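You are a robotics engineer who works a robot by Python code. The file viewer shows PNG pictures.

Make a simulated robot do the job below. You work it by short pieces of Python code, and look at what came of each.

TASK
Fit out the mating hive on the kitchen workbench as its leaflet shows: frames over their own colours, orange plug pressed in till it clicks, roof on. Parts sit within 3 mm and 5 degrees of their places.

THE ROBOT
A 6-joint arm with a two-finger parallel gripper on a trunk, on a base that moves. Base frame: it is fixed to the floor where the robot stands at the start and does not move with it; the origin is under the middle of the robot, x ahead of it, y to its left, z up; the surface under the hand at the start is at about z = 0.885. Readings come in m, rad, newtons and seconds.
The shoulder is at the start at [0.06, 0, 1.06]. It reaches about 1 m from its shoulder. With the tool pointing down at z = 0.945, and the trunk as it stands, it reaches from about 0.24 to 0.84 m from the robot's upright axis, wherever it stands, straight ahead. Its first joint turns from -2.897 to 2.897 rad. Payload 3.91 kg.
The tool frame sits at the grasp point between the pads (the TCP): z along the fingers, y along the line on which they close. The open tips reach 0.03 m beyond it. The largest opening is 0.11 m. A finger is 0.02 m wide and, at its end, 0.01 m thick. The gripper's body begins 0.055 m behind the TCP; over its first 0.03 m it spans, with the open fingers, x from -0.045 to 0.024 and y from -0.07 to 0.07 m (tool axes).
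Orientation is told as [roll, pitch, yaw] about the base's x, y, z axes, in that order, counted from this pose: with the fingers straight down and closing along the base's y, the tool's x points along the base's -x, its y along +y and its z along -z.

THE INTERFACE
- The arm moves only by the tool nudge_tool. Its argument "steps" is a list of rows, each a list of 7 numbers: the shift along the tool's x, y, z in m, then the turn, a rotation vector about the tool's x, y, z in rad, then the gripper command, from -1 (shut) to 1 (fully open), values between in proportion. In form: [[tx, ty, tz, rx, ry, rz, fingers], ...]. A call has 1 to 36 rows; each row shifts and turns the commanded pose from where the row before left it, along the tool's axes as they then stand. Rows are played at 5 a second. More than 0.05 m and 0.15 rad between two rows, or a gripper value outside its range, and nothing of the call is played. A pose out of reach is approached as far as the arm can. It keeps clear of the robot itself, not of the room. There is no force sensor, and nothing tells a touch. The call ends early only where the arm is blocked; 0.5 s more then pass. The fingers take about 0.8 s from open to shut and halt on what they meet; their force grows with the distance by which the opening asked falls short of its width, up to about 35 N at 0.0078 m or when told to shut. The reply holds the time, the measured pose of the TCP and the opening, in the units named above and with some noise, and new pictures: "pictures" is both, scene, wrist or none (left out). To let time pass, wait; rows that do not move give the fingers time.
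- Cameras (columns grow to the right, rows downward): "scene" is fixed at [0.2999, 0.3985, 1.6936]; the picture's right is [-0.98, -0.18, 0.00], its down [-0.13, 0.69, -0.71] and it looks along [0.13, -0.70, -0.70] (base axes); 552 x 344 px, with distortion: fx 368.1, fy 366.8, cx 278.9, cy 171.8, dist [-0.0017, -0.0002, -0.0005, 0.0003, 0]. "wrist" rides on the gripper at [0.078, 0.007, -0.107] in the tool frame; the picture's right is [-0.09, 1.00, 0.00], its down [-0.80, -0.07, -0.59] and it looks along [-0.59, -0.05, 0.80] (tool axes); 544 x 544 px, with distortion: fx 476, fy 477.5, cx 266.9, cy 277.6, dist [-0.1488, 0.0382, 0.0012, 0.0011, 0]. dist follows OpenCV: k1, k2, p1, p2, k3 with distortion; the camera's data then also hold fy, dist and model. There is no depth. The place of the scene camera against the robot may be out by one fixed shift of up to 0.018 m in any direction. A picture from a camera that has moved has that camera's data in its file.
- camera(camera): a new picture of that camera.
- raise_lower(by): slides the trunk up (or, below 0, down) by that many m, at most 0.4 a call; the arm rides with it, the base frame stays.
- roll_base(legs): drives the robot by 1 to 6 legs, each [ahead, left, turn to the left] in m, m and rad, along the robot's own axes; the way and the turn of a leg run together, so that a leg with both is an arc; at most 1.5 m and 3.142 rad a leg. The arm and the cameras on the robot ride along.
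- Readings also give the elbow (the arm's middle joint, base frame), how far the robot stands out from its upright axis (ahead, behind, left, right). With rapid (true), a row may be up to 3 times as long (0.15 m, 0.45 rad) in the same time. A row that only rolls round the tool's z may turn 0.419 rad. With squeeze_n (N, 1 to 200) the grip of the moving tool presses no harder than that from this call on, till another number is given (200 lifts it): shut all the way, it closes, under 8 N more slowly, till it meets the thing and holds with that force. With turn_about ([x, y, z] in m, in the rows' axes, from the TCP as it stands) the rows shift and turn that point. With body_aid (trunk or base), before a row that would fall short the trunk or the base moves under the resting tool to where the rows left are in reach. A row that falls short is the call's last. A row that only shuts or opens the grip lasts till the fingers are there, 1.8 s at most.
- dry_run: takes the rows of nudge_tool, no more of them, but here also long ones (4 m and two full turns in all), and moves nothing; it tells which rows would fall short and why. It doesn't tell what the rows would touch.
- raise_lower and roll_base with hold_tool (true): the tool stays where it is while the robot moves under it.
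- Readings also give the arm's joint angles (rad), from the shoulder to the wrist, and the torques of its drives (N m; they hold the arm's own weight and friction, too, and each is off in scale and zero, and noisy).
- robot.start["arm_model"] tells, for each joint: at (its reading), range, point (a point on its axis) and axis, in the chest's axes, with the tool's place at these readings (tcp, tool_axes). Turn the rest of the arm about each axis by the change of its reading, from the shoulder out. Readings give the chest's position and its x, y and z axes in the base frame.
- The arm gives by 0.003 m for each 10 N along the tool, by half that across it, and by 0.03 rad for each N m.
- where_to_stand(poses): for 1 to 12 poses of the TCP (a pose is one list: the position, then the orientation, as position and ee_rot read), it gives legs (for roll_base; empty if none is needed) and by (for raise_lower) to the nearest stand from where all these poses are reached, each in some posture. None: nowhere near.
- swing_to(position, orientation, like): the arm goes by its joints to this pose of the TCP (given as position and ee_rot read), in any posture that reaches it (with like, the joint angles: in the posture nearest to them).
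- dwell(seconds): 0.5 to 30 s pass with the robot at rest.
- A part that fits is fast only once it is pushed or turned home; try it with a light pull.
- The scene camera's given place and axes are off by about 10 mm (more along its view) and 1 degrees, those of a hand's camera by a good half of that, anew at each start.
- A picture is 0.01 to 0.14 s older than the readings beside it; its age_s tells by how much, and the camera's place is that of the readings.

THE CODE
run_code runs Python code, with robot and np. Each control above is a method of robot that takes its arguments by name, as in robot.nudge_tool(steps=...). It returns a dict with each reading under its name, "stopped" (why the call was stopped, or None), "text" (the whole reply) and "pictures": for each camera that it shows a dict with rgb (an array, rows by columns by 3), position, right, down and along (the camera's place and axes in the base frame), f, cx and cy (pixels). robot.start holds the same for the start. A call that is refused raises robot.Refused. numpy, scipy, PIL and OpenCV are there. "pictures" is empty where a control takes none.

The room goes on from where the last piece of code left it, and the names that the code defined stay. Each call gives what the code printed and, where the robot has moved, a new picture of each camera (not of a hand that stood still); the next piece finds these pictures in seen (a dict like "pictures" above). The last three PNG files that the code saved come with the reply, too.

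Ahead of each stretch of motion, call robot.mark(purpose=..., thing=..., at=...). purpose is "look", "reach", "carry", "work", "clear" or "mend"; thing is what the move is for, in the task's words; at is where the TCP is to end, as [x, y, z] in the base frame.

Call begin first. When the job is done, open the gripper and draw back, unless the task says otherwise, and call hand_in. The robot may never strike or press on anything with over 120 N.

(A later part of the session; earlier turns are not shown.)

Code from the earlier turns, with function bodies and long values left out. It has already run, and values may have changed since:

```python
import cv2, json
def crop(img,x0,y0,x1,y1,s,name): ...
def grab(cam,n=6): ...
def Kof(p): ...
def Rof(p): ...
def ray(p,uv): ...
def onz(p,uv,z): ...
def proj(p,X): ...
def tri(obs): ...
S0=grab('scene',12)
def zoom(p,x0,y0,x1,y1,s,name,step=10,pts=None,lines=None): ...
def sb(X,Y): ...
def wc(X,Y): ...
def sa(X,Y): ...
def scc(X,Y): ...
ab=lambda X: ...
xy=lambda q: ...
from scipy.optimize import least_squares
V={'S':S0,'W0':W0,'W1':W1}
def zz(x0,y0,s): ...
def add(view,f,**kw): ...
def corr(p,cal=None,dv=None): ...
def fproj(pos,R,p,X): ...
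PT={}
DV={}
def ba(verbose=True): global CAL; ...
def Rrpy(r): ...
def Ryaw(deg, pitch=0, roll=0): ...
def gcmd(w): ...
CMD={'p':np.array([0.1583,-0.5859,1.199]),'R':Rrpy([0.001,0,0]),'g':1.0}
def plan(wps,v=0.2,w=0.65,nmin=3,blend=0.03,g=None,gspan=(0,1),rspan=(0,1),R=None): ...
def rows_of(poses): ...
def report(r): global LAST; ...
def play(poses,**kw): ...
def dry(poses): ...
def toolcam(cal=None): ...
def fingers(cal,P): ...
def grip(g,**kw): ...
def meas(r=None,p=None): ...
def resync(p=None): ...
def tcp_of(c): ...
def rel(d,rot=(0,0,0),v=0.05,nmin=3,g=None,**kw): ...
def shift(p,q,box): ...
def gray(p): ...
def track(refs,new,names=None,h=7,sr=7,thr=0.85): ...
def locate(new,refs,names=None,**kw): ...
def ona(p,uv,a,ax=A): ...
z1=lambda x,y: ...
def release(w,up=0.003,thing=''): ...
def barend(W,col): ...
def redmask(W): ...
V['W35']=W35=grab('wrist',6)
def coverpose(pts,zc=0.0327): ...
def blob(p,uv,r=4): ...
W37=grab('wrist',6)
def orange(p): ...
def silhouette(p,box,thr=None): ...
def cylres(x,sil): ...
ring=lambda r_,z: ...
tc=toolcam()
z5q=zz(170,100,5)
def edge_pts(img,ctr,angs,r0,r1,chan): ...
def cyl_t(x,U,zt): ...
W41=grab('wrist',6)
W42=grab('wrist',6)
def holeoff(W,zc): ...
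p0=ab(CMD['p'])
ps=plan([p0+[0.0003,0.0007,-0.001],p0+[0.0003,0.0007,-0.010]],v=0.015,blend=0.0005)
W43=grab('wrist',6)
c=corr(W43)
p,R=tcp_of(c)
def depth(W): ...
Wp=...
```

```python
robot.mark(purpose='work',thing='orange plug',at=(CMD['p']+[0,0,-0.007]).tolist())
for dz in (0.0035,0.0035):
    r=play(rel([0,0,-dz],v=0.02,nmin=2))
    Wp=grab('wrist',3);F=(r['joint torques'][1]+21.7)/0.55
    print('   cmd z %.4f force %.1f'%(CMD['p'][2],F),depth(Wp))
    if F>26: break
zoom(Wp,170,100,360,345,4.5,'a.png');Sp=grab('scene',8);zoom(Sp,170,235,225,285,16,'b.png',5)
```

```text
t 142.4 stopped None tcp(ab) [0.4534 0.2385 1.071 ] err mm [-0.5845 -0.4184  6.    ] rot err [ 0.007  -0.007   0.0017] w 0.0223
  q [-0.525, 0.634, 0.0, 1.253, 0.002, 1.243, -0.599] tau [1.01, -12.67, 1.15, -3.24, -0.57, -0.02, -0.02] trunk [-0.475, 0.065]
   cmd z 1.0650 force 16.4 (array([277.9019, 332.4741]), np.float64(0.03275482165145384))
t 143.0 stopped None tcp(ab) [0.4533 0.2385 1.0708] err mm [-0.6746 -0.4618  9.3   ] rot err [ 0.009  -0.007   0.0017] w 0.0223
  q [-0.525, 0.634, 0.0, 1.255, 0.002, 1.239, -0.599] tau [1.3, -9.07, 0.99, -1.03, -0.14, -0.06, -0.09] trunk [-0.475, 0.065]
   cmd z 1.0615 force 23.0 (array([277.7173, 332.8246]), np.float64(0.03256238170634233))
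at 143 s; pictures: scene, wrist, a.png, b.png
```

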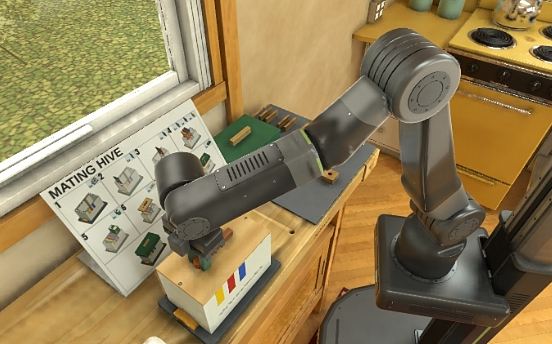

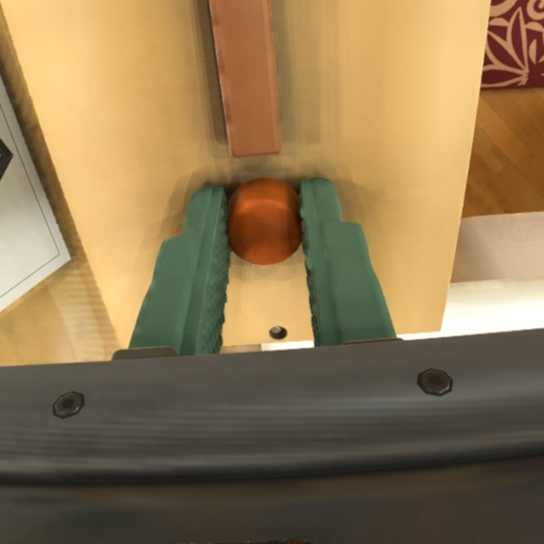

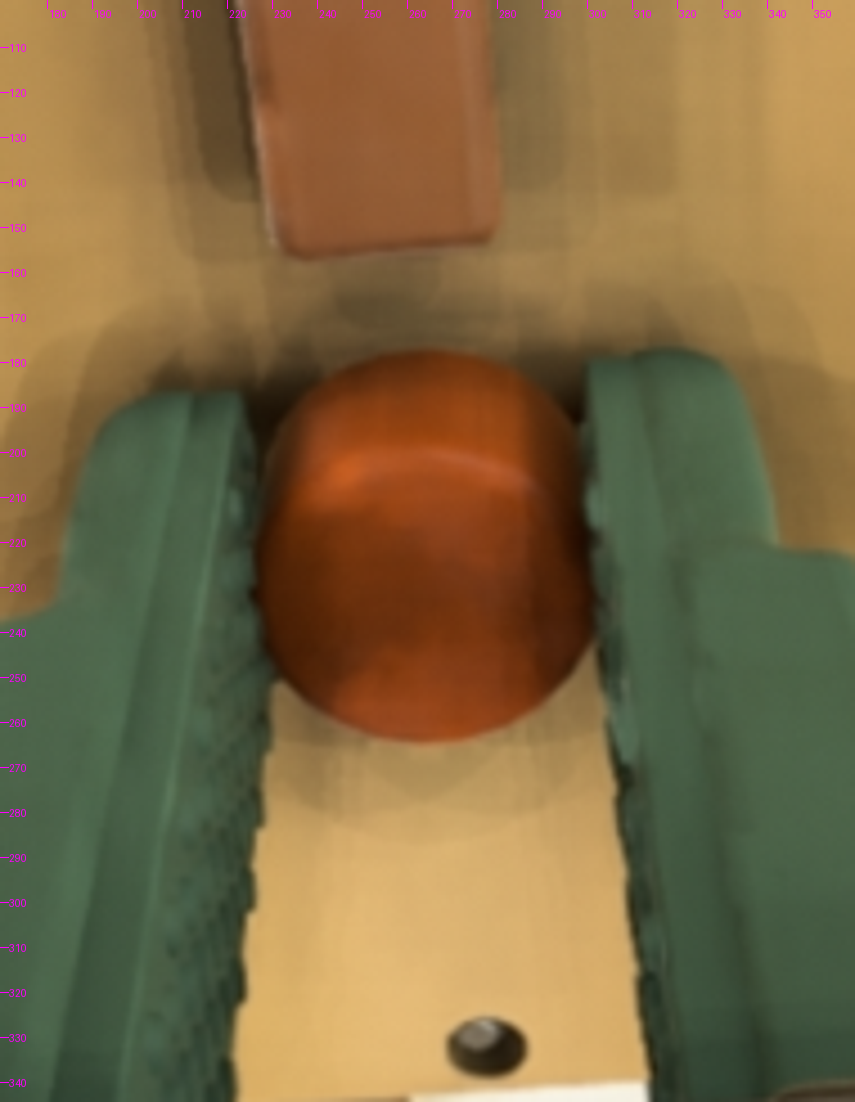

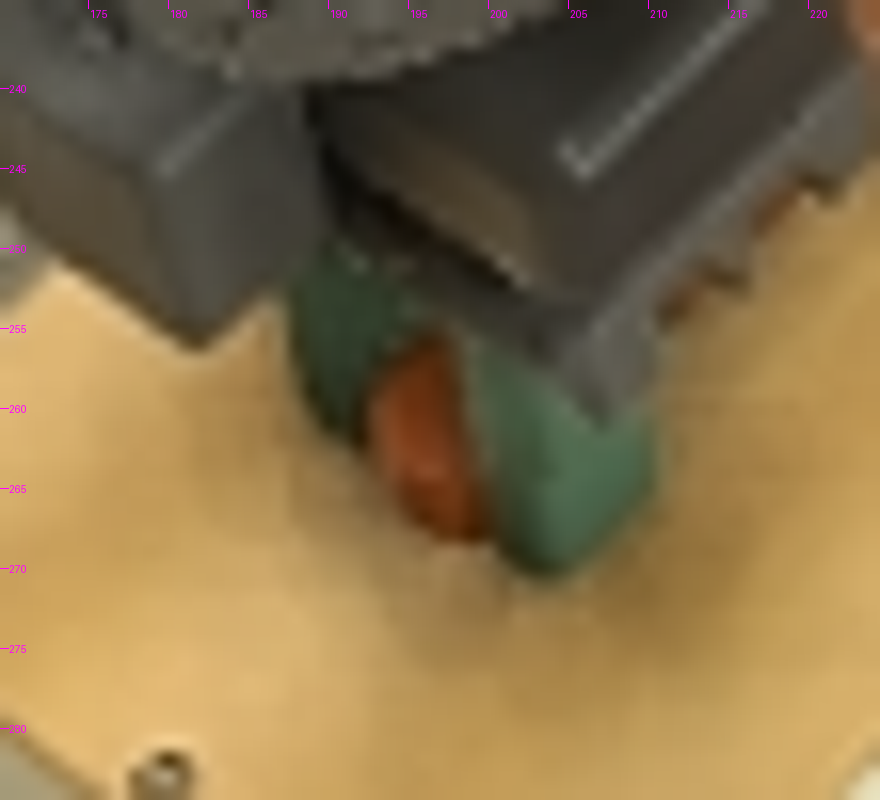

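```python
def side_edges(W,rows,xl,xr):
    im=W['rgb'].astype(np.float32);out=[]
    for y in rows:
        o=[]
        for x0 in (xl(y),xr(y)):
            lo=max(0,int(x0)-9);seg=im[y-1:y+2,lo:int(x0)+10].mean(0);g=np.linalg.norm(np.diff(seg,axis=0),axis=1);i=g.argmax()
            j=np.arange(max(0,i-1),min(len(g),i+2));o.append((lo+(g[j]*j).sum()/g[j].sum()+.5,y))
        out.append(o)
    return np.array(out)
Wp=grab('wrist',8)
for nm,W in(('cover grip W35',W35),('W37',W37),('now',Wp)):
    E=side_edges(W,range(30,320,25),lambda y:2+y*0.345,lambda y:486-y*0.135)
    w=onz(tc,E[:,1],0.0327)[:,1]-onz(tc,E[:,0],0.0327)[:,1];print(nm,np.round(w*1000,1),np.median(w))
    if nm.startswith('cover'): w0=np.median(w)
h0=0.0327-tc['position'][2];zc=tc['position'][2]+h0*w0/np.median(w);print('cover depth now',zc)
ph=depth(Wp)[0];P=onz(tc,ph,zc);print('pinhole',P,'hole x',P[0]+0.0547)
im=Wp['rgb'].astype(float)
U=edge_pts(im,(264.5,220),np.radians(np.r_[-125:-54:6,40:141:8]),36,48,orange(Wp)+im[...,1]*0)
U=np.array([z5q(*q) for q in()]) if 0 else U
z45=zz(170,100,4.5)
U=np.array([z45(*q) for q in((428,349),(370,359),(487,360),(428,743),(365,730),(490,729),(305,688),(549,685),(256,570))])
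for zt in(0.0145,0.0155,0.0165,0.0175,0.0185):
    s=least_squares(cyl_t,[0,0,0.0119,0.0134],args=(U,zt),x_scale=1e-3);print(zt,s.x,'bottom',zt+s.x[3])
```

```text
cover grip W35 [129.3 129.1 129.1 129.1 129.2 129.2 129.1 129.2 129.3 129.1 129.2 129.3] 0.1291759043452831
W37 [129.3 129.1 129.1 129.2 129.  129.2 129.1 129.2 129.3 129.2 129.2 129.2] 0.12917048731902914
now [131.3 131.1 131.1 131.  130.9 130.9 130.8 130.7 130.6 130.4 130.1 130. ] 0.13082828571515248
cover depth now 0.030960603451812632
pinhole [-0.0538 -0.0005  0.031 ] hole x 0.0008980273743600109
0.0145 [ 0.0015 -0.0003  0.0109  0.0149] bottom 0.029422183113954992
0.0155 [ 0.0009 -0.0004  0.011   0.015 ] bottom 0.030547036338405748
0.0165 [ 0.0003 -0.0004  0.0111  0.0152] bottom 0.03167188971675092
0.0175 [-0.0003 -0.0005  0.0112  0.0153] bottom 0.03279674213037281
0.0185 [-0.0009 -0.0006  0.0113  0.0154] bottom 0.033921597363451975
at 143 s; pictures: none, as the robot has not moved
```

```python
def cdepth(W):
    E=side_edges(W,range(105,260,10),lambda y:2+y*0.345,lambda y:486-y*0.135)
    w=onz(tc,E[:,1],0.0327)[:,1]-onz(tc,E[:,0],0.0327)[:,1];return tc['position'][2]+h0*w0/np.median(w)
print(cdepth(Wp),depth(Wp))
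ps=rel([0,0,1.0728-CMD['p'][2]],v=0.03)
robot.mark(purpose='work',thing='orange plug',at=ps[-1][0].tolist())
r=play(ps)
W44=grab('wrist',6);print(cdepth(W44),depth(W44),ab(tcp_of(corr(W44))[0]))
print('leaflet shift',shift(Wp,W44,(0,120,60,300)))
zoom(W44,170,100,360,345,4.5,'a.png')
```

```text
0.031015568224438197 (array([277.7173, 332.8246]), np.float64(0.03256238170634233))
t 144.1 stopped None tcp(ab) [0.454  0.2385 1.0715] err mm [-0.0039 -0.4719 -1.3   ] rot err [ 0.005  -0.002   0.0007] w 0.0223
  q [-0.524, 0.632, 0.0, 1.25, 0.002, 1.251, -0.599] tau [0.8, -21.76, 1.15, -9.04, -1.15, 0.14, -0.12] trunk [-0.475, 0.065]
0.0312941412567191 (array([277.6928, 333.0618]), np.float64(0.03242792815331853)) [0.4541 0.2396 1.0733]
leaflet shift [0.3698 1.6987]
at 144 s; pictures: scene, wrist, a.png
```

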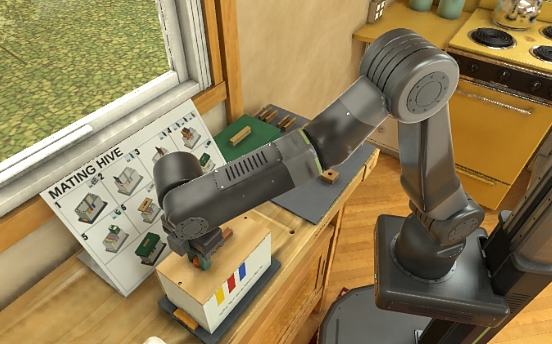

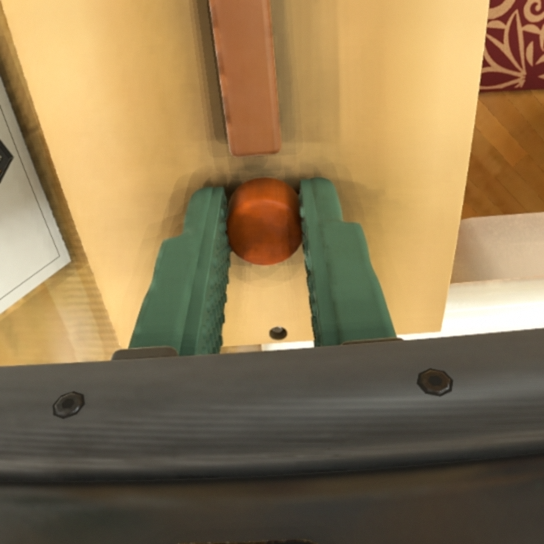

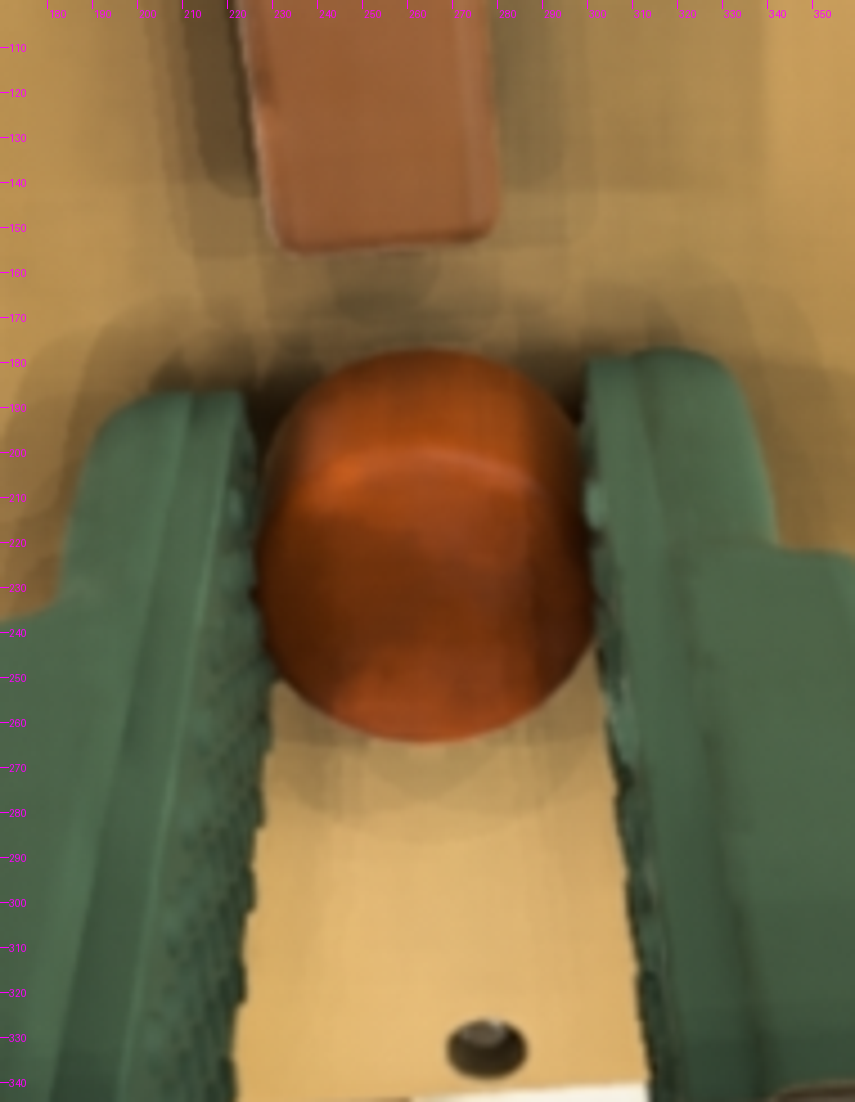

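```python
robot.mark(purpose='work',thing='orange plug',at=(CMD['p']*[1,1,0]+[0,0,1.078]).tolist())
ps=rel([0,0,1.0702-CMD['p'][2]],v=0.03,nmin=1)
ps.append((ps[-1][0],ps[-1][1],gcmd(0.03)))
pe=ps[-1][0]
ps+=[(pe+[0,0,dz],CMD['R'].copy(),gcmd(0.03)) for dz in(0.005,0.014,0.0205)]
r=play(ps)
W45=grab('wrist',6)
zoom(W45,170,100,360,345,4.5,'a.png')
```

```text
t 146.2 stopped None tcp(ab) [0.4564 0.2381 1.0911] err mm [ 2.4054 -0.8661  0.4   ] rot err [ 0.004  -0.002  -0.0003] w 0.0302
  q [-0.524, 0.616, 0.0, 1.22, 0.002, 1.299, -0.599] tau [-0.12, -20.73, 1.17, -8.93, -1.14, 0.04, -0.01] trunk [-0.475, 0.065]
at 146 s; pictures: scene, wrist, a.png
```

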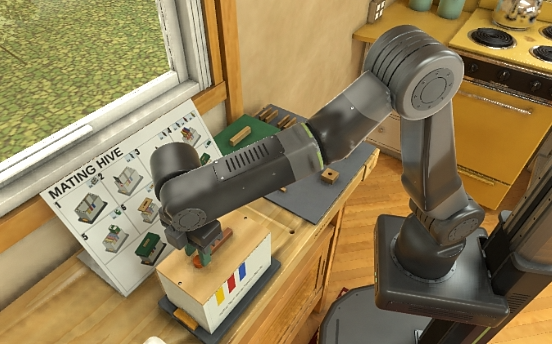

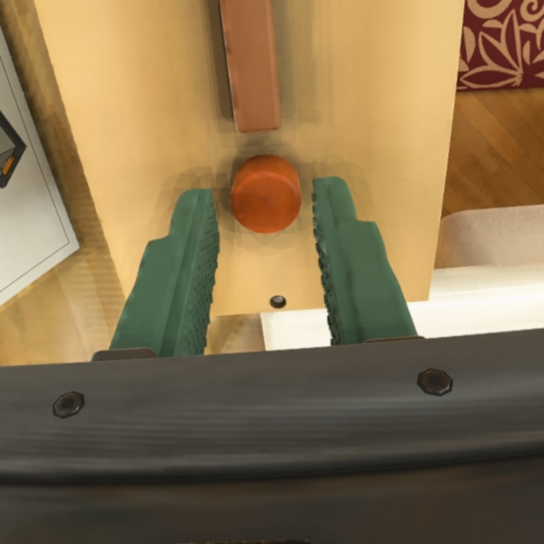

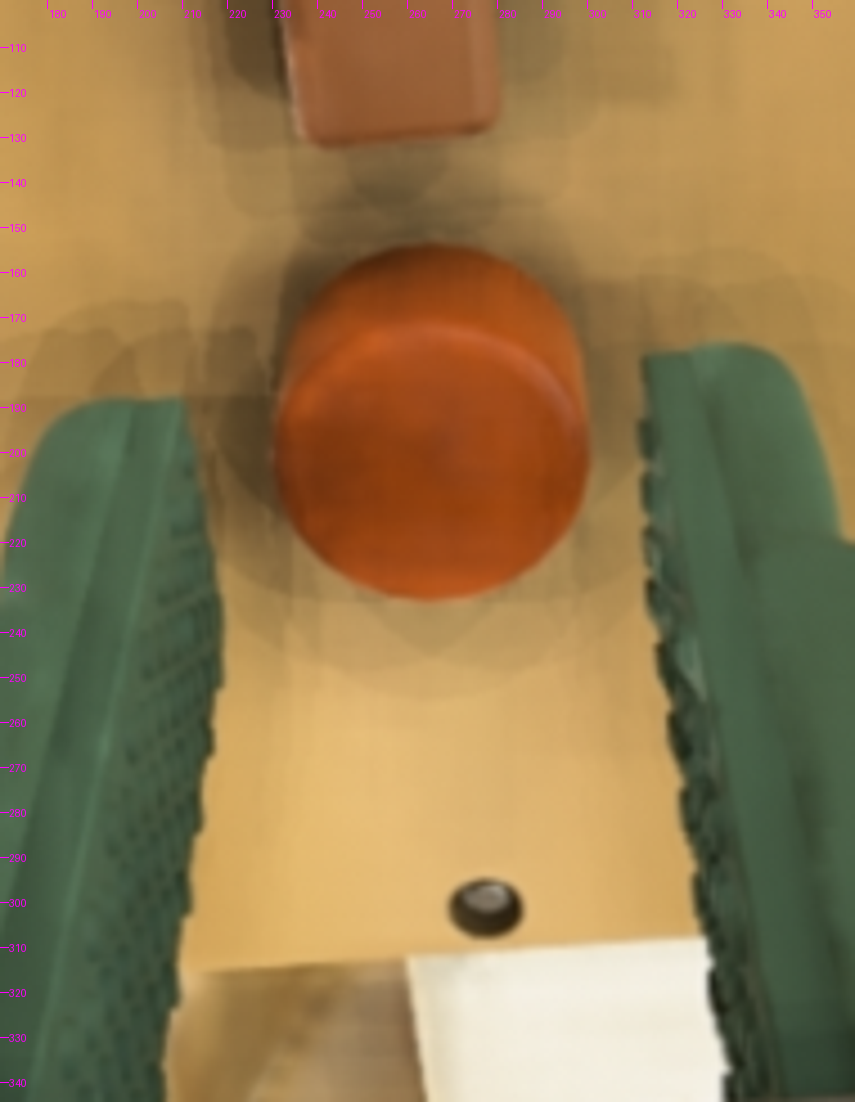

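```python
def plugfit(W):
    E=side_edges(W,range(105,260,10),lambda y:38+y*0.28,lambda y:466-y*0.122)
    w=onz(tc,E[:,1],0.0327)[:,1]-onz(tc,E[:,0],0.0327)[:,1];zc=tc['position'][2]+h0*w0/np.median(w)
    g=W['rgb'].astype(np.float32).sum(2);box=g[283:312,262:293];m_=(box<np.median(box)*0.72).astype(np.uint8)
    cs,_=cv2.findContours(m_,cv2.RETR_EXTERNAL,cv2.CHAIN_APPROX_NONE);m=cv2.moments(cv2.convexHull(max(cs,key=cv2.contourArea)))
    P=onz(tc,[m['m10']/m['m00']+262,m['m01']/m['m00']+283],zc);xh=P[0]+0.0547
    im=W['rgb'].astype(float);hue=(im[...,0]-im[...,1])/(im[...,0]+im[...,1]+1)*400
    U=edge_pts(im,(265.5,193),np.radians(np.arange(0,360,8)),30,45,hue)
    s=least_squares(lambda x:cyl_t([xh,x[0],x[1],x[3]],U,x[2]),[0,0.0119,zc-0.015,0.014],x_scale=1e-3,loss='soft_l1')
    print('cover depth %.4f hole x %.4f radius %.4f top above cover %.4f underside above cover %.4f res %.2f'%(zc,xh,s.x[1],zc-s.x[2],zc-s.x[2]-s.x[3],np.abs(s.fun).mean()))
    return s.x[2]
zt=plugfit(W45);print(zt)
if zt>0.033:
    ps=[(CMD['p'].copy(),CMD['R'].copy(),-1.0)];CMD['g']=-1.0
    ps+=rel([0,0,-(zt-0.030)-0.008],v=0.025)
    r=play(ps);print('force %.1f'%((r['joint torques'][1]+21.5)/0.55))
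    W46=grab('wrist',4);print(ab(tcp_of(corr(W46))[0]))
```

```text
cover depth 0.0506 hole x 0.0004 radius 0.0116 top above cover 0.0149 underside above cover 0.0013 res 0.35
0.03565167794746373
t 148.2 stopped None tcp(ab) [0.4545 0.2381 1.0859] err mm [ 0.4833 -0.7923  8.8517] rot err [ 0.007  -0.005  -0.0003] w 0.0
  q [-0.524, 0.623, 0.0, 1.229, 0.0, 1.279, -0.599] tau [1.07, -11.2, 1.18, -2.71, -0.07, 0.03, -0.12] trunk [-0.475, 0.065]
force 18.7
[0.4542 0.2393 1.0859]
at 148 s; pictures: scene, wrist
```

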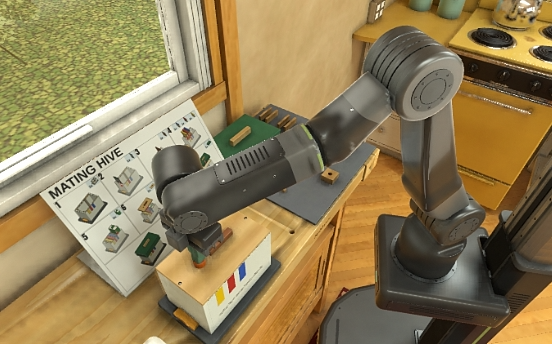

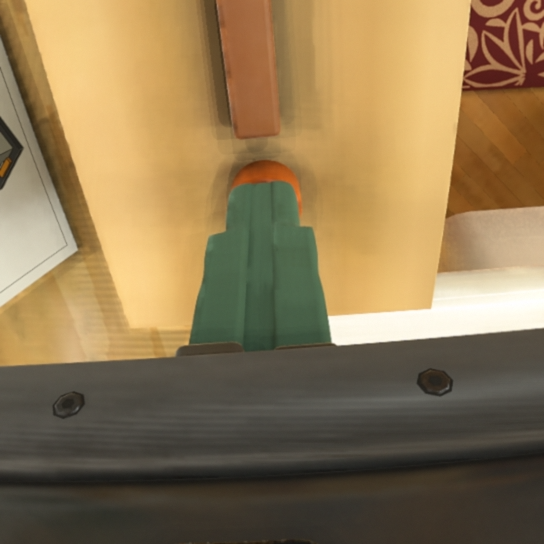

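```python
E=side_edges(W46,range(105,260,10),lambda y:30+y*0.29,lambda y:471-y*0.125)
w=onz(tc,E[:,1],0.0327)[:,1]-onz(tc,E[:,0],0.0327)[:,1];print('plug top above cover',tc['position'][2]+h0*w0/np.median(w)-0.030)
Sc=corr(S0)
print(ab(PT['roof1']))
zr_=PT['roof1'][2]
q=ab(onz(Sc,[sb(481,361),sb(271,263),sb(216,590)],zr_));print('roof top',q)
for z in(zr_+0.015,zr_+0.02):print('handle',ab(onz(Sc,[sb(181,422),sb(197,432),sb(290,336),sb(305,346)],z)).mean(0))
print('leaflet corner',ab(PT['leafM']))
rc=(q[1]+q[2])/2;print(rc)
tgt=[rc[0],rc[1],1.06]
robot.mark(purpose='reach',thing='roof',at=xy(tgt).tolist())
p0=ab(CMD['p'])
ps=plan([[p0[0],p0[1],1.13],[0.53,-0.2,1.125],[rc[0]-0.02,rc[1],1.09],tgt],v=0.2,R=Ryaw(90),rspan=(0.2,0.9),blend=0.08,g=gcmd(0.05),gspan=(0.12,0.6))
dry(ps)
print(np.array([ab(q_[0]) for q_ in ps]))
```

```text
plug top above cover 0.015141601846848637
[ 0.6498 -0.3209  0.9387]
roof top [[ 0.6492 -0.3204  0.9387]
 [ 0.8011 -0.3239  0.9387]
 [ 0.6492 -0.0936  0.9387]]
handle [ 0.7294 -0.2142  0.9537]
handle [ 0.7252 -0.2095  0.9587]
leaflet corner [ 0.6202 -0.0759  0.8825]
[ 0.7252 -0.2087  0.9387]
20 every row is in reach
[[ 0.4541  0.2386  1.0836]
 [ 0.4547  0.2347  1.1027]
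 [ 0.4585  0.2127  1.1251]
 [ 0.4651  0.1746  1.1293]
 [ 0.4718  0.1359  1.1288]
 [ 0.4785  0.0973  1.1284]
 [ 0.4852  0.0587  1.1279]
 [ 0.4919  0.0201  1.1275]
 [ 0.4986 -0.0186  1.1271]
 [ 0.5053 -0.0572  1.1266]
 [ 0.512  -0.0958  1.1262]
 [ 0.5192 -0.1343  1.1256]
 [ 0.5357 -0.1696  1.1232]
 [ 0.5655 -0.1938  1.1177]
 [ 0.6025 -0.2033  1.1105]
 [ 0.6409 -0.2055  1.1028]
 [ 0.6792 -0.2074  1.0947]
 [ 0.7078 -0.2085  1.0794]
 [ 0.7214 -0.2087  1.0653]
 [ 0.7252 -0.2087  1.06  ]]
at 148 s; pictures: scene, wrist
```

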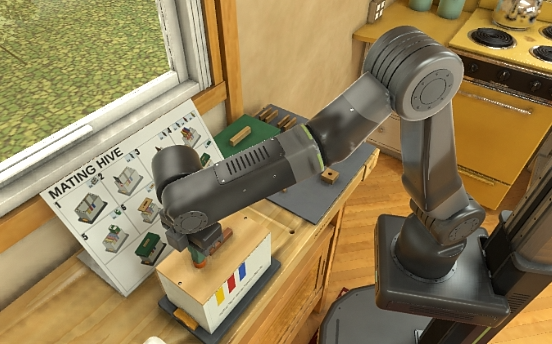

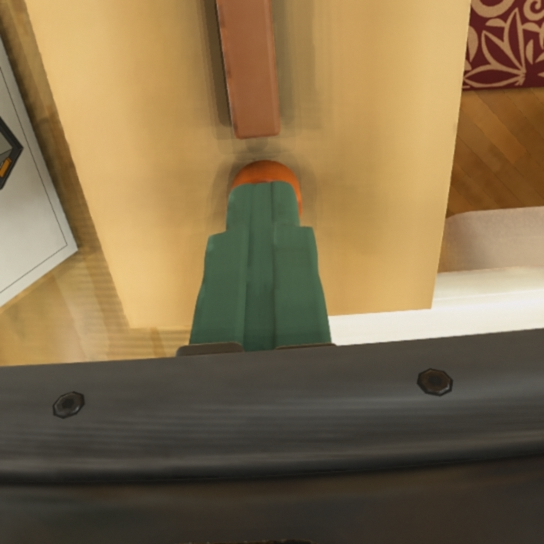

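```python
robot.mark(purpose='reach',thing='roof',at=xy(tgt).tolist())
ps=plan([[p0[0],p0[1],1.112],[p0[0]+0.003,p0[1]-0.02,1.13],[0.53,-0.2,1.125],[rc[0]-0.02,rc[1],1.09],tgt],v=0.2,R=Ryaw(90),rspan=(0.2,0.9),blend=0.08,g=gcmd(0.05),gspan=(0.12,0.6))
ps[0]=(ps[0][0]*[0,0,1]+CMD['p']*[1,1,0],ps[0][1],ps[0][2])
r=play(ps)
V['W47']=W47=grab('wrist',6);S47=grab('scene',12)
zoom(W47,0,0,544,380,2.4,'a.png',20);zoom(S47,140,180,300,344,7,'b.png');zoom(S0,200,100,290,190,11,'c.png',5)
```

```text
t 153.2 stopped None tcp(ab) [ 0.726  -0.2073  1.0599] err mm [ 0.8222  1.4647 -0.1   ] rot err [ 0.     -0.003   0.0038] w 0.0501
  q [0.396, 0.829, 0.0, 0.944, 0.0, 1.363, -1.522] tau [0.45, -26.03, 1.2, -8.71, -1.25, -0.09, 0.0] trunk [-0.475, 0.065]
at 153 s; pictures: scene, wrist, a.png, b.png, c.png
```

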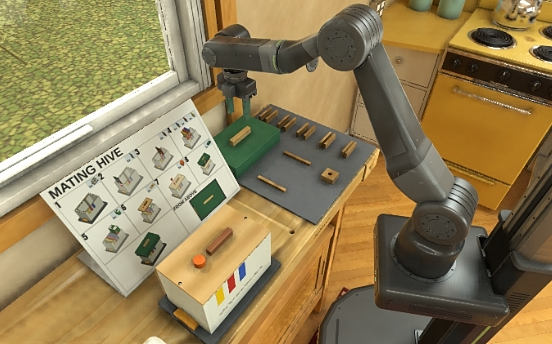

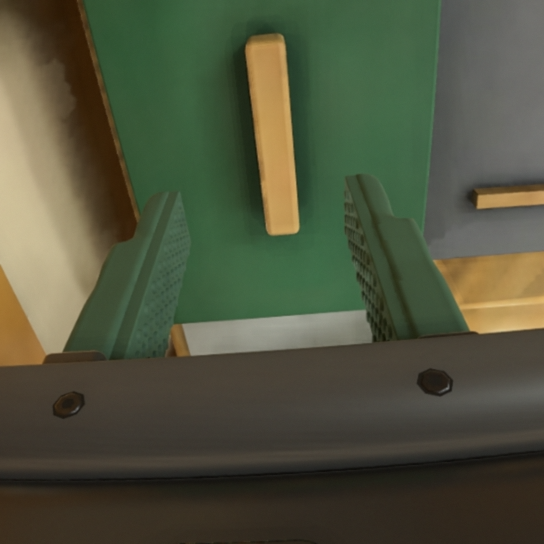

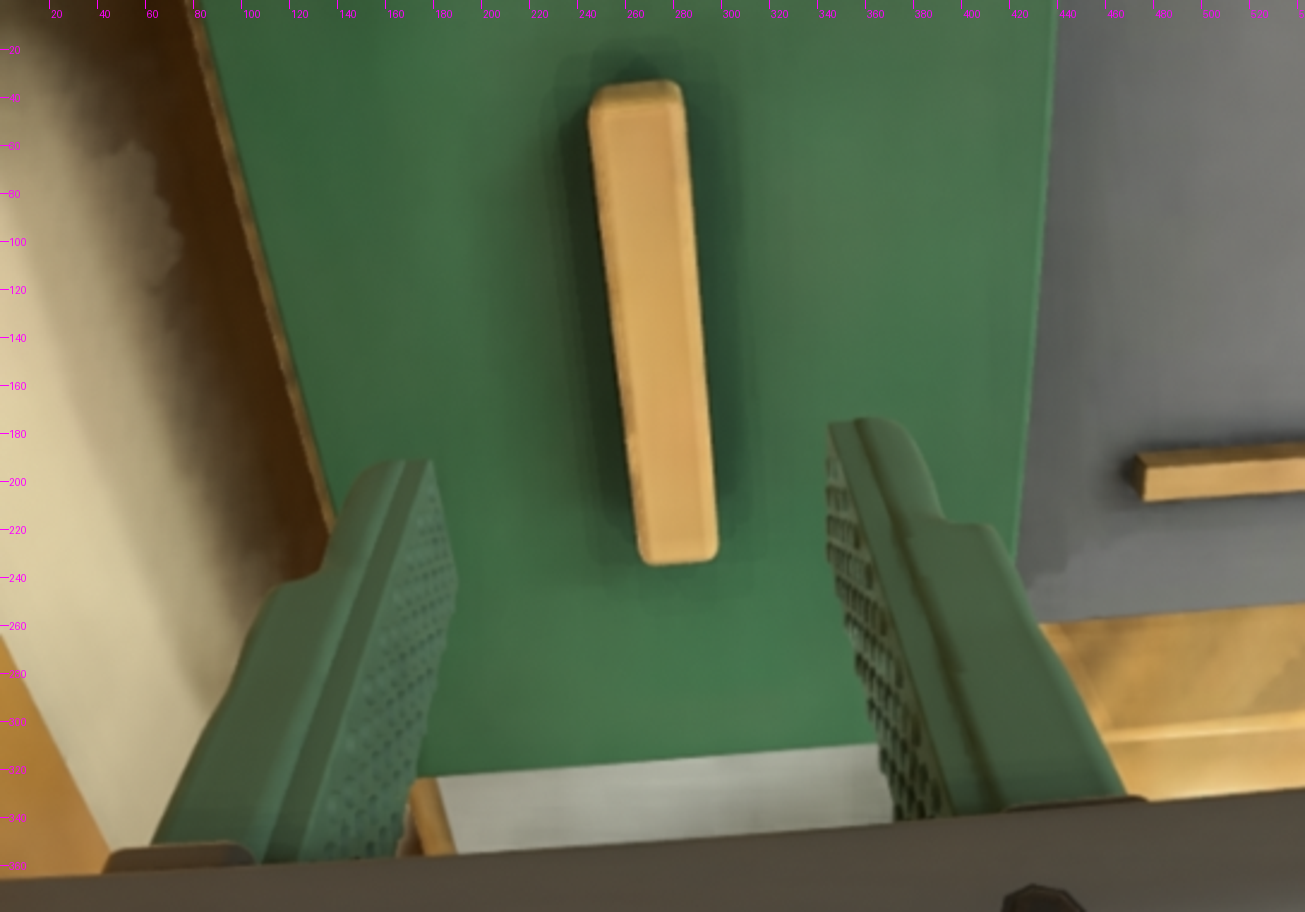

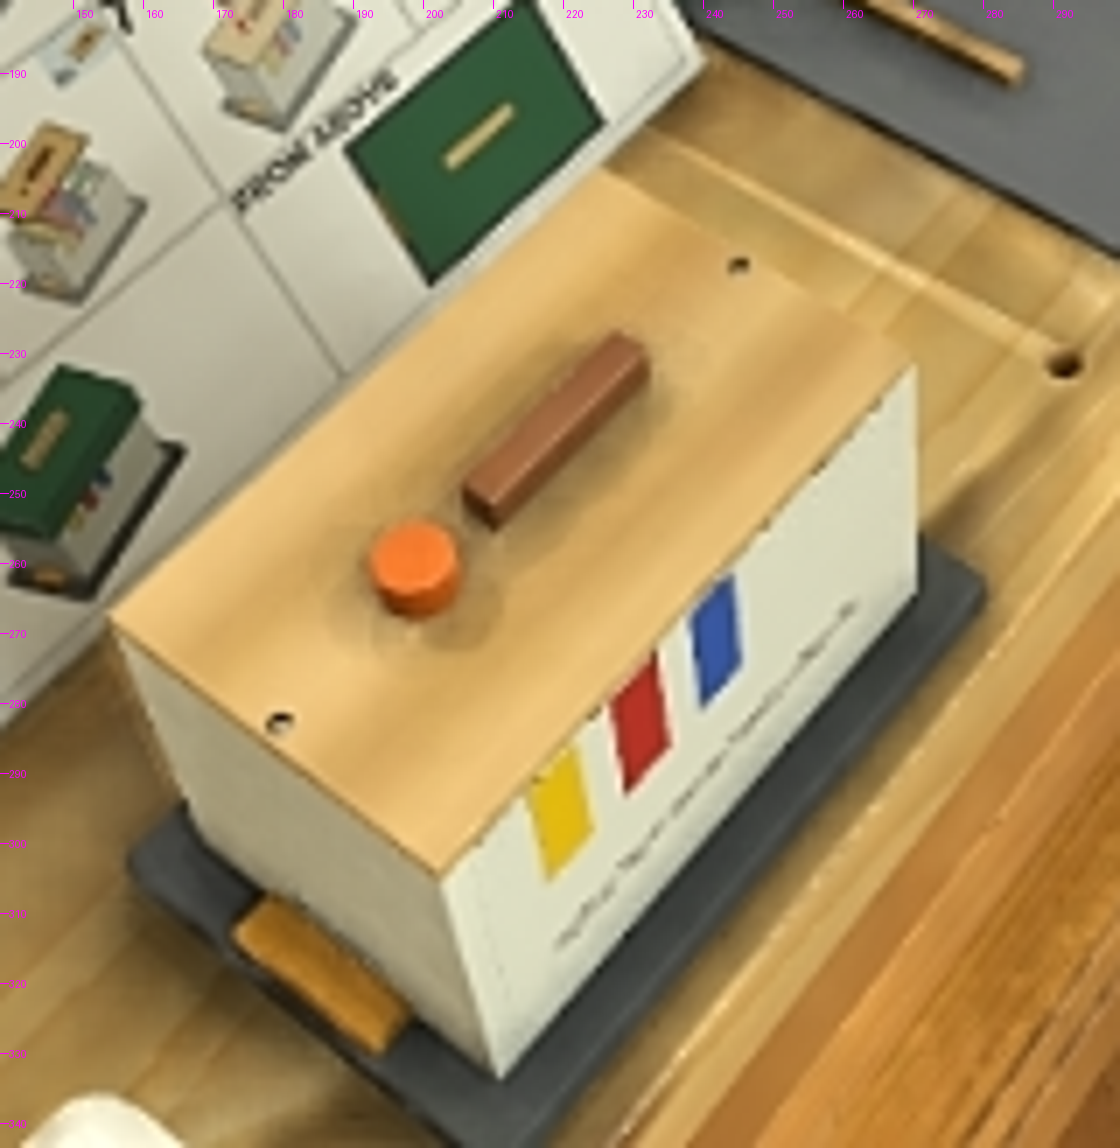

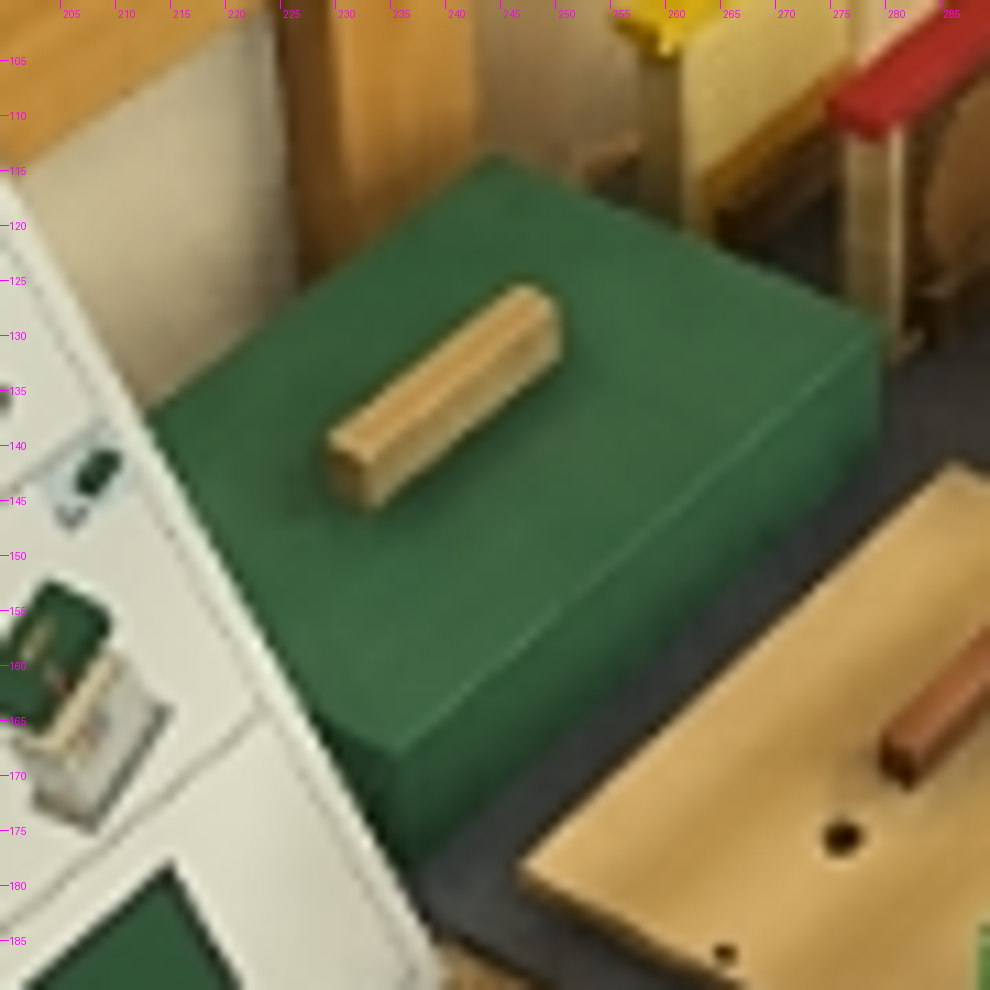

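```python
s11=zz(200,100,11)
add('W47',wc,rhM=(637,103),rhP=(679,562));add('S',s11,rhM=(541,291),rhP=(346,445))
ba(False)
print(ab(PT['rhM']),ab(PT['rhP']),ab(PT['roof1']))
c=corr(W47,dv=DV['W47']);p,R=tcp_of(c);print('tcp',ab(p),ab(R[:,2]),ab(R[:,0]))
for z in(0.938,0.940,0.942):
    e=ab(onz(c,[wc(205,5),wc(333,515),wc(1058,5),wc(1016,555),wc(440,777),wc(870,744)],z));print(z,np.round(e[:,:2],4).tolist())
    print('   S',np.round(ab(onz(corr(S0),[s11(886,325),s11(495,149),s11(398,750),s11(150,415)],z))[:,:2],4).tolist())
print('skirt',ab(ona(corr(S0),[s11(398,750),s11(404,872),s11(886,325),s11(882,420)],0.649)))
print('handle',ab(onz(c,[wc(588,130),wc(686,122),wc(639,545),wc(718,540),wc(637,103),wc(679,565)],0.959)))
```

```text
CAL [ 0.     -0.0011  0.0092  0.0006  0.002   0.0049  0.0009  0.0182  0.0003  0.0048 -0.0073  0.0056] 
sd  [0.0012 0.0008 0.0008 0.0002 0.0006 0.0007 0.0026 0.0024 0.0022 0.0024 0.0027 0.0021]
S rms 0.31 dv [-0.  0. -0. -0. -0.  0.] [('ex_top_p', [0.3, -1.6])]
W0 rms 0.29 dv [-0.0003 -0.0001  0.0001  0.0006 -0.0001 -0.0002] [('cov3', [-1.0, 0.6]), ('dvhole', [1.0, 0.4])]
W1 rms 0.43 dv [ 0.0007 -0.0001  0.0012 -0.0001  0.0007  0.0004] [('rail_m', [2.4, -0.9])]
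W2 rms 0.29 dv [-0.0007 -0.0001 -0.0006 -0.0009 -0.0005 -0.0006] []
W3 rms 0.24 dv [-0.0004  0.0001 -0.0004 -0.0002 -0.0005 -0.0001] []
W4 rms 0.22 dv [-0.0027  0.0001  0.0014  0.0004  0.      0.    ] []
W5 rms 0.20 dv [-0.0003  0.0006  0.0002 -0.0003  0.0001  0.0003] []
W7 rms 0.19 dv [ 0.      0.     -0.0003 -0.0006  0.0004 -0.    ] []
W8 rms 0.17 dv [ 0.      0.0007 -0.0008 -0.0011 -0.0003  0.0013] []
W9 rms 0.24 dv [ 0.0002  0.0008 -0.0006 -0.0005 -0.0002  0.0007] []
W10 rms 0.36 dv [ 0.0001  0.0001  0.0006 -0.0002  0.0002  0.0004] []
W11 rms 0.17 dv [ 0.001  -0.0006 -0.      0.0004  0.0001 -0.0001] []
W14 rms 0.08 dv [ 0.0004 -0.0004  0.0002  0.0008  0.0001 -0.0003] []
W16 rms 0.26 dv [ 0.0004 -0.0009 -0.0003 -0.0001  0.0003  0.0002] []
W29 rms 0.27 dv [ 0.0001  0.0002 -0.0003 -0.0004 -0.0001  0.0005] [('cov3', [0.0, -1.1])]
W30 rms 0.12 dv [ 0.0007 -0.0003  0.0001  0.0005  0.0007 -0.0009] []
W31 rms 0.26 dv [-0.0007  0.0003 -0.0008  0.0006 -0.0003 -0.0005] []
W33 rms 0.11 dv [-0.0001 -0.0006 -0.0001  0.0005 -0.0007 -0.0003] []
W34 rms 0.06 dv [-0.0002  0.0006  0.0003 -0.0008 -0.0001 -0.0003] []
W36 rms 0.23 dv [-0.0001 -0.0001  0.      0.0002  0.0001 -0.    ] []
W38 rms 0.20 dv [-0.     -0.0007 -0.      0.0014  0.     -0.0001] []
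W47 rms 0.01 dv [-0.      0.0001  0.     -0.0001 -0.     -0.    ] []
[ 0.7212 -0.247   0.967 ] [ 0.721  -0.1596  0.9669] [ 0.6499 -0.3208  0.9386]
tcp [ 0.7248 -0.2061  1.0589] [ 0.0039  0.001  -1.    ] [ 0.0044 -1.     -0.0009]
0.938 [[0.7981, -0.2689], [0.7987, -0.1621], [0.6441, -0.2541], [0.643, -0.137], [0.7898, -0.0817], [0.6759, -0.0825]]
   S [[0.6508, -0.3246], [0.8036, -0.3256], [0.6499, -0.0949], [0.8008, -0.1616]]
0.94 [[0.7973, -0.269], [0.7979, -0.1631], [0.6448, -0.2544], [0.6436, -0.1383], [0.7891, -0.0834], [0.6763, -0.0842]]
   S [[0.6493, -0.3225], [0.8017, -0.3234], [0.6484, -0.0934], [0.799, -0.1599]]
0.942 [[0.7966, -0.2691], [0.7972, -0.1642], [0.6454, -0.2546], [0.6443, -0.1395], [0.7885, -0.0852], [0.6767, -0.086]]
   S [[0.6479, -0.3204], [0.7999, -0.3213], [0.6469, -0.0918], [0.7971, -0.1582]]
skirt [[ 0.649  -0.094   0.9392]
 [ 0.649  -0.0917  0.8941]
 [ 0.649  -0.322   0.9405]
 [ 0.649  -0.3208  0.9043]]
handle [[ 0.7301 -0.2421  0.959 ]
 [ 0.7134 -0.2418  0.959 ]
 [ 0.7291 -0.1597  0.959 ]
 [ 0.7127 -0.1593  0.959 ]
 [ 0.7214 -0.2457  0.959 ]
 [ 0.7212 -0.1541  0.959 ]]
at 153 s; pictures: none, as the robot has not moved
```

```python
ps=rel([-0.0038,0.003,0.980-ab(CMD['p'])[2]],v=0.09,g=gcmd(0.034),rot=(0,0.003,-0.002))
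robot.mark(purpose='reach',thing='roof',at=ps[-1][0].tolist())
ps.append((ps[-1][0],ps[-1][1],-1.0))
r=play(ps)
V['W48']=W48=grab('wrist',6);S48=grab('scene',8)
zoom(W48,0,0,544,380,2.4,'a.png',20,pts=[proj(corr(W48),PT[k]) for k in('rhM','rhP')])
print(ab(tcp_of(corr(W48))[0]),ab(tcp_of(corr(W48))[1][:,2]))
```

```text
t 156.2 stopped None tcp(ab) [ 0.7216 -0.2051  0.9796] err mm [ 0.2277  0.6779 -0.4   ] rot err [ 0.002   0.004  -0.0002] w 0.0155
  q [0.394, 0.904, 0.0, 1.044, 0.003, 1.197, -1.515] tau [0.35, -26.68, 0.99, -8.11, -1.11, 0.1, -0.04] trunk [-0.475, 0.065]
[ 0.7215 -0.2055  0.9796] [-0.003   0.0013 -1.    ]
at 156 s; pictures: scene, wrist, a.png
```

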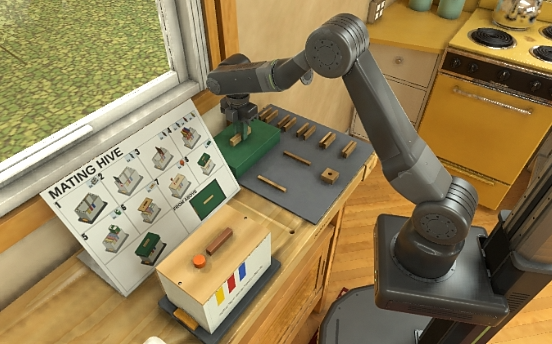

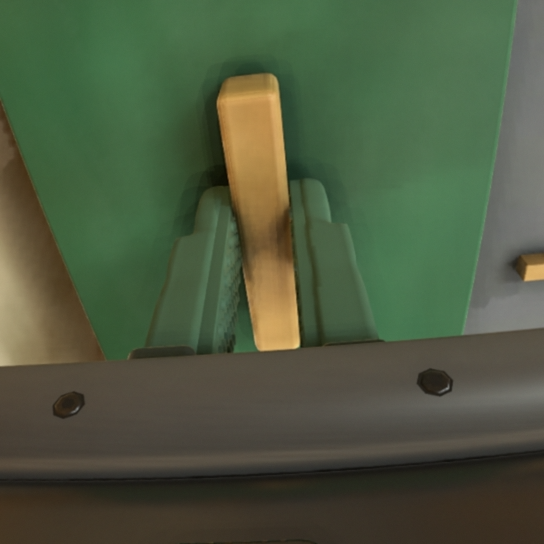

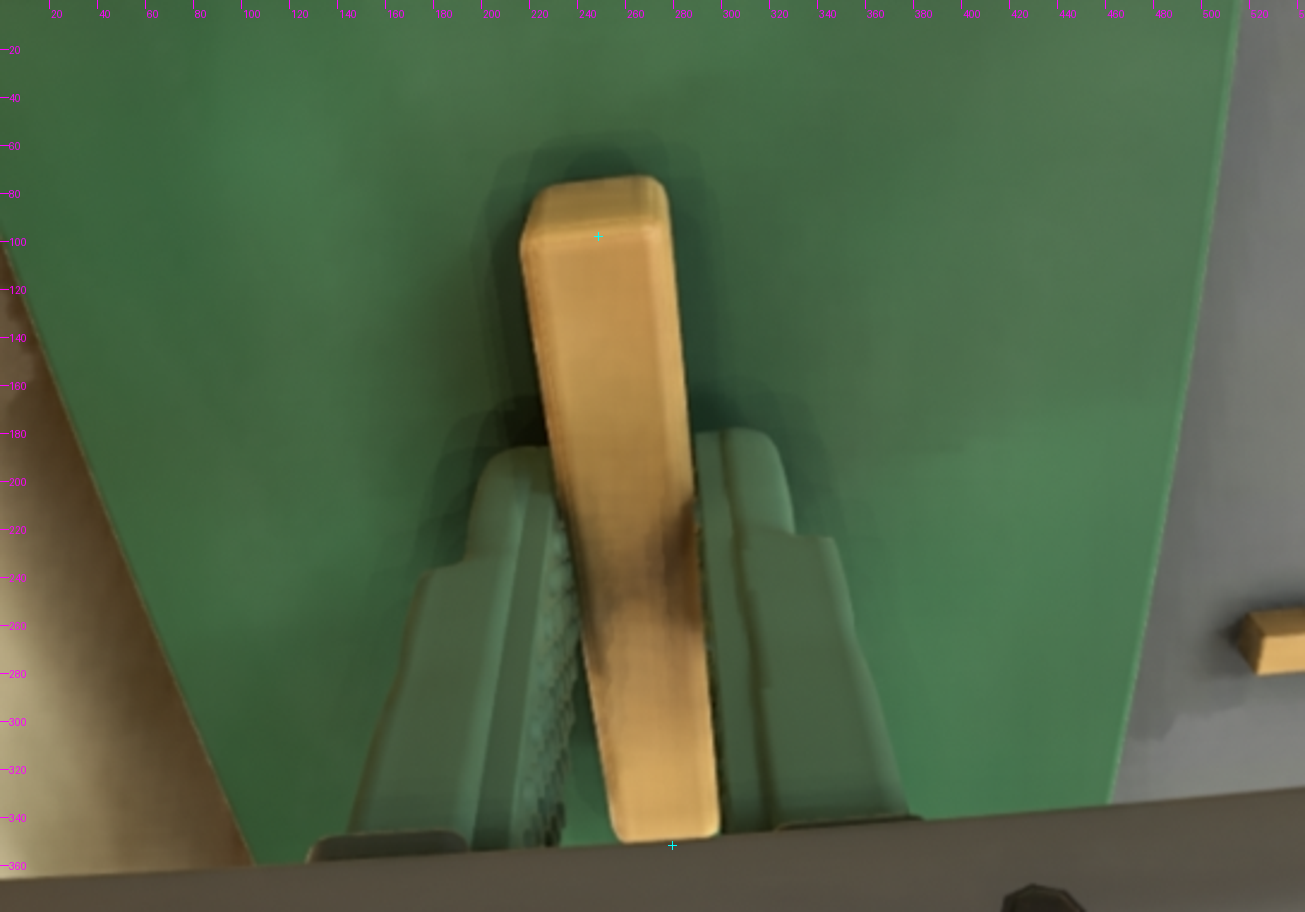

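```python
add('W48',wc,rhM=(596,231),rhP=(670,841),srail=(1260,674));add('W47',wc,srail=(1144,501))
ba(False)
c=corr(W48,dv=DV['W48']);p48,R48=tcp_of(c);print('tcp',ab(p48),ab(R48[:,2]),ab(R48[:,0]))
print(ab(PT['rhM']),ab(PT['rhP']))
hm=R48.T@(PT['rhM']-p48);hp=R48.T@(PT['rhP']-p48);print(hm,hp)
tc=toolcam()
for z in(0.034,0.036):
    print(z,np.round(onz(tc,[wc(3,245),wc(254,862),wc(1243,5),wc(1113,800)],z),4).tolist(),onz(tc,wc(600,179),z))
ro=(hm+hp)/2
tgt=[0.4536,0.1945+ro[0],1.137]
robot.mark(purpose='carry',thing='roof',at=xy(tgt).tolist())
p0=ab(CMD['p'])
ps=plan([[p0[0],p0[1]-0.003,1.045],[0.55,-0.215,1.125],[0.465,-0.06,1.172],[tgt[0],tgt[1],1.172],tgt],v=0.17,R=Ryaw(90-0.6),rspan=(0.4,0.8),blend=0.04)
dry(ps)
r=play(ps)
V['W49']=W49=grab('wrist',6);S49=grab('scene',12)
zoom(W49,0,0,544,380,2.4,'a.png',20);zoom(S49,130,170,300,344,6.5,'b.png')
```

```text
CAL [ 0.0001 -0.0011  0.0092  0.0006  0.002   0.0049  0.0008  0.0183  0.0001  0.0047 -0.0074  0.0056] 
sd  [0.0012 0.0008 0.0008 0.0002 0.0006 0.0007 0.0025 0.0023 0.0021 0.0024 0.0027 0.002 ]
S rms 0.31 dv [-0.  0. -0. -0. -0.  0.] [('ex_top_p', [0.3, -1.6])]
W0 rms 0.29 dv [-0.0003 -0.0001  0.0001  0.0006 -0.0001 -0.0002] [('cov3', [-1.0, 0.6]), ('dvhole', [1.0, 0.4])]
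W1 rms 0.43 dv [ 0.0007 -0.0002  0.0012 -0.0001  0.0007  0.0004] [('rail_m', [2.4, -0.9])]
W2 rms 0.29 dv [-0.0007 -0.0001 -0.0006 -0.0009 -0.0005 -0.0006] []
W3 rms 0.24 dv [-0.0004  0.0001 -0.0004 -0.0002 -0.0005 -0.0001] []
W4 rms 0.22 dv [-0.0027  0.0001  0.0014  0.0004  0.      0.    ] []
W5 rms 0.20 dv [-0.0003  0.0006  0.0002 -0.0003  0.0001  0.0003] []
W7 rms 0.19 dv [ 0.      0.     -0.0003 -0.0006  0.0004 -0.    ] []
W8 rms 0.17 dv [ 0.      0.0007 -0.0008 -0.0011 -0.0003  0.0013] []
W9 rms 0.24 dv [ 0.0002  0.0008 -0.0006 -0.0005 -0.0002  0.0007] []
W10 rms 0.36 dv [ 0.0001  0.0001  0.0006 -0.0002  0.0002  0.0004] []
W11 rms 0.17 dv [ 0.001  -0.0007 -0.      0.0004  0.0001 -0.0001] []
W14 rms 0.08 dv [ 0.0004 -0.0004  0.0002  0.0008  0.0001 -0.0003] []
W16 rms 0.26 dv [ 0.0003 -0.0009 -0.0003 -0.0001  0.0003  0.0002] []
W29 rms 0.27 dv [ 0.0001  0.0002 -0.0003 -0.0004 -0.0001  0.0005] [('cov3', [0.0, -1.1])]
W30 rms 0.12 dv [ 0.0007 -0.0003  0.0001  0.0005  0.0007 -0.0009] []
W31 rms 0.26 dv [-0.0007  0.0003 -0.0008  0.0006 -0.0003 -0.0005] []
W33 rms 0.11 dv [-0.0001 -0.0006 -0.0001  0.0005 -0.0007 -0.0003] []
W34 rms 0.06 dv [-0.0002  0.0006  0.0003 -0.0008 -0.0001 -0.0003] []
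W36 rms 0.23 dv [-0.0001 -0.0001  0.      0.0002  0.0001 -0.    ] []
W38 rms 0.20 dv [-0.     -0.0007 -0.      0.0014  0.     -0.0001] []
W47 rms 0.09 dv [-0.0003  0.0002  0.0001 -0.0001 -0.0003 -0.0001] []
W48 rms 0.07 dv [ 0.0002 -0.0001 -0.0001 -0.      0.0002  0.0001] []
tcp [ 0.7214 -0.2053  0.9797] [-0.0029  0.0016 -1.    ] [-0.002  -1.     -0.0016]
[ 0.7214 -0.2473  0.967 ] [ 0.7212 -0.1596  0.9663]
[ 0.042  -0.0001  0.0127] [-0.0457  0.0002  0.0135]
0.034 [[0.0445, -0.0756, 0.034], [-0.0646, -0.0747, 0.034], [0.0569, 0.0745, 0.034], [-0.0651, 0.0752, 0.034]] [ 0.0424 -0.0002  0.034 ]
0.036 [[0.0441, -0.0768, 0.036], [-0.0666, -0.0759, 0.036], [0.0566, 0.0755, 0.036], [-0.0671, 0.0761, 0.036]] [ 0.0419 -0.0003  0.036 ]
24 every row is in reach
t 162.1 stopped None tcp(ab) [0.455  0.1917 1.1372] err mm [ 1.3891 -0.9885  0.2   ] rot err [-0.     -0.002  -0.0038] w 0.0155
  q [-0.473, 0.504, 0.0, 1.258, -0.002, 1.379, -0.634] tau [0.46, -20.74, 1.09, -10.08, -1.37, 0.01, -0.05] trunk [-0.475, 0.065]
at 162 s; pictures: scene, wrist, a.png, b.png
```

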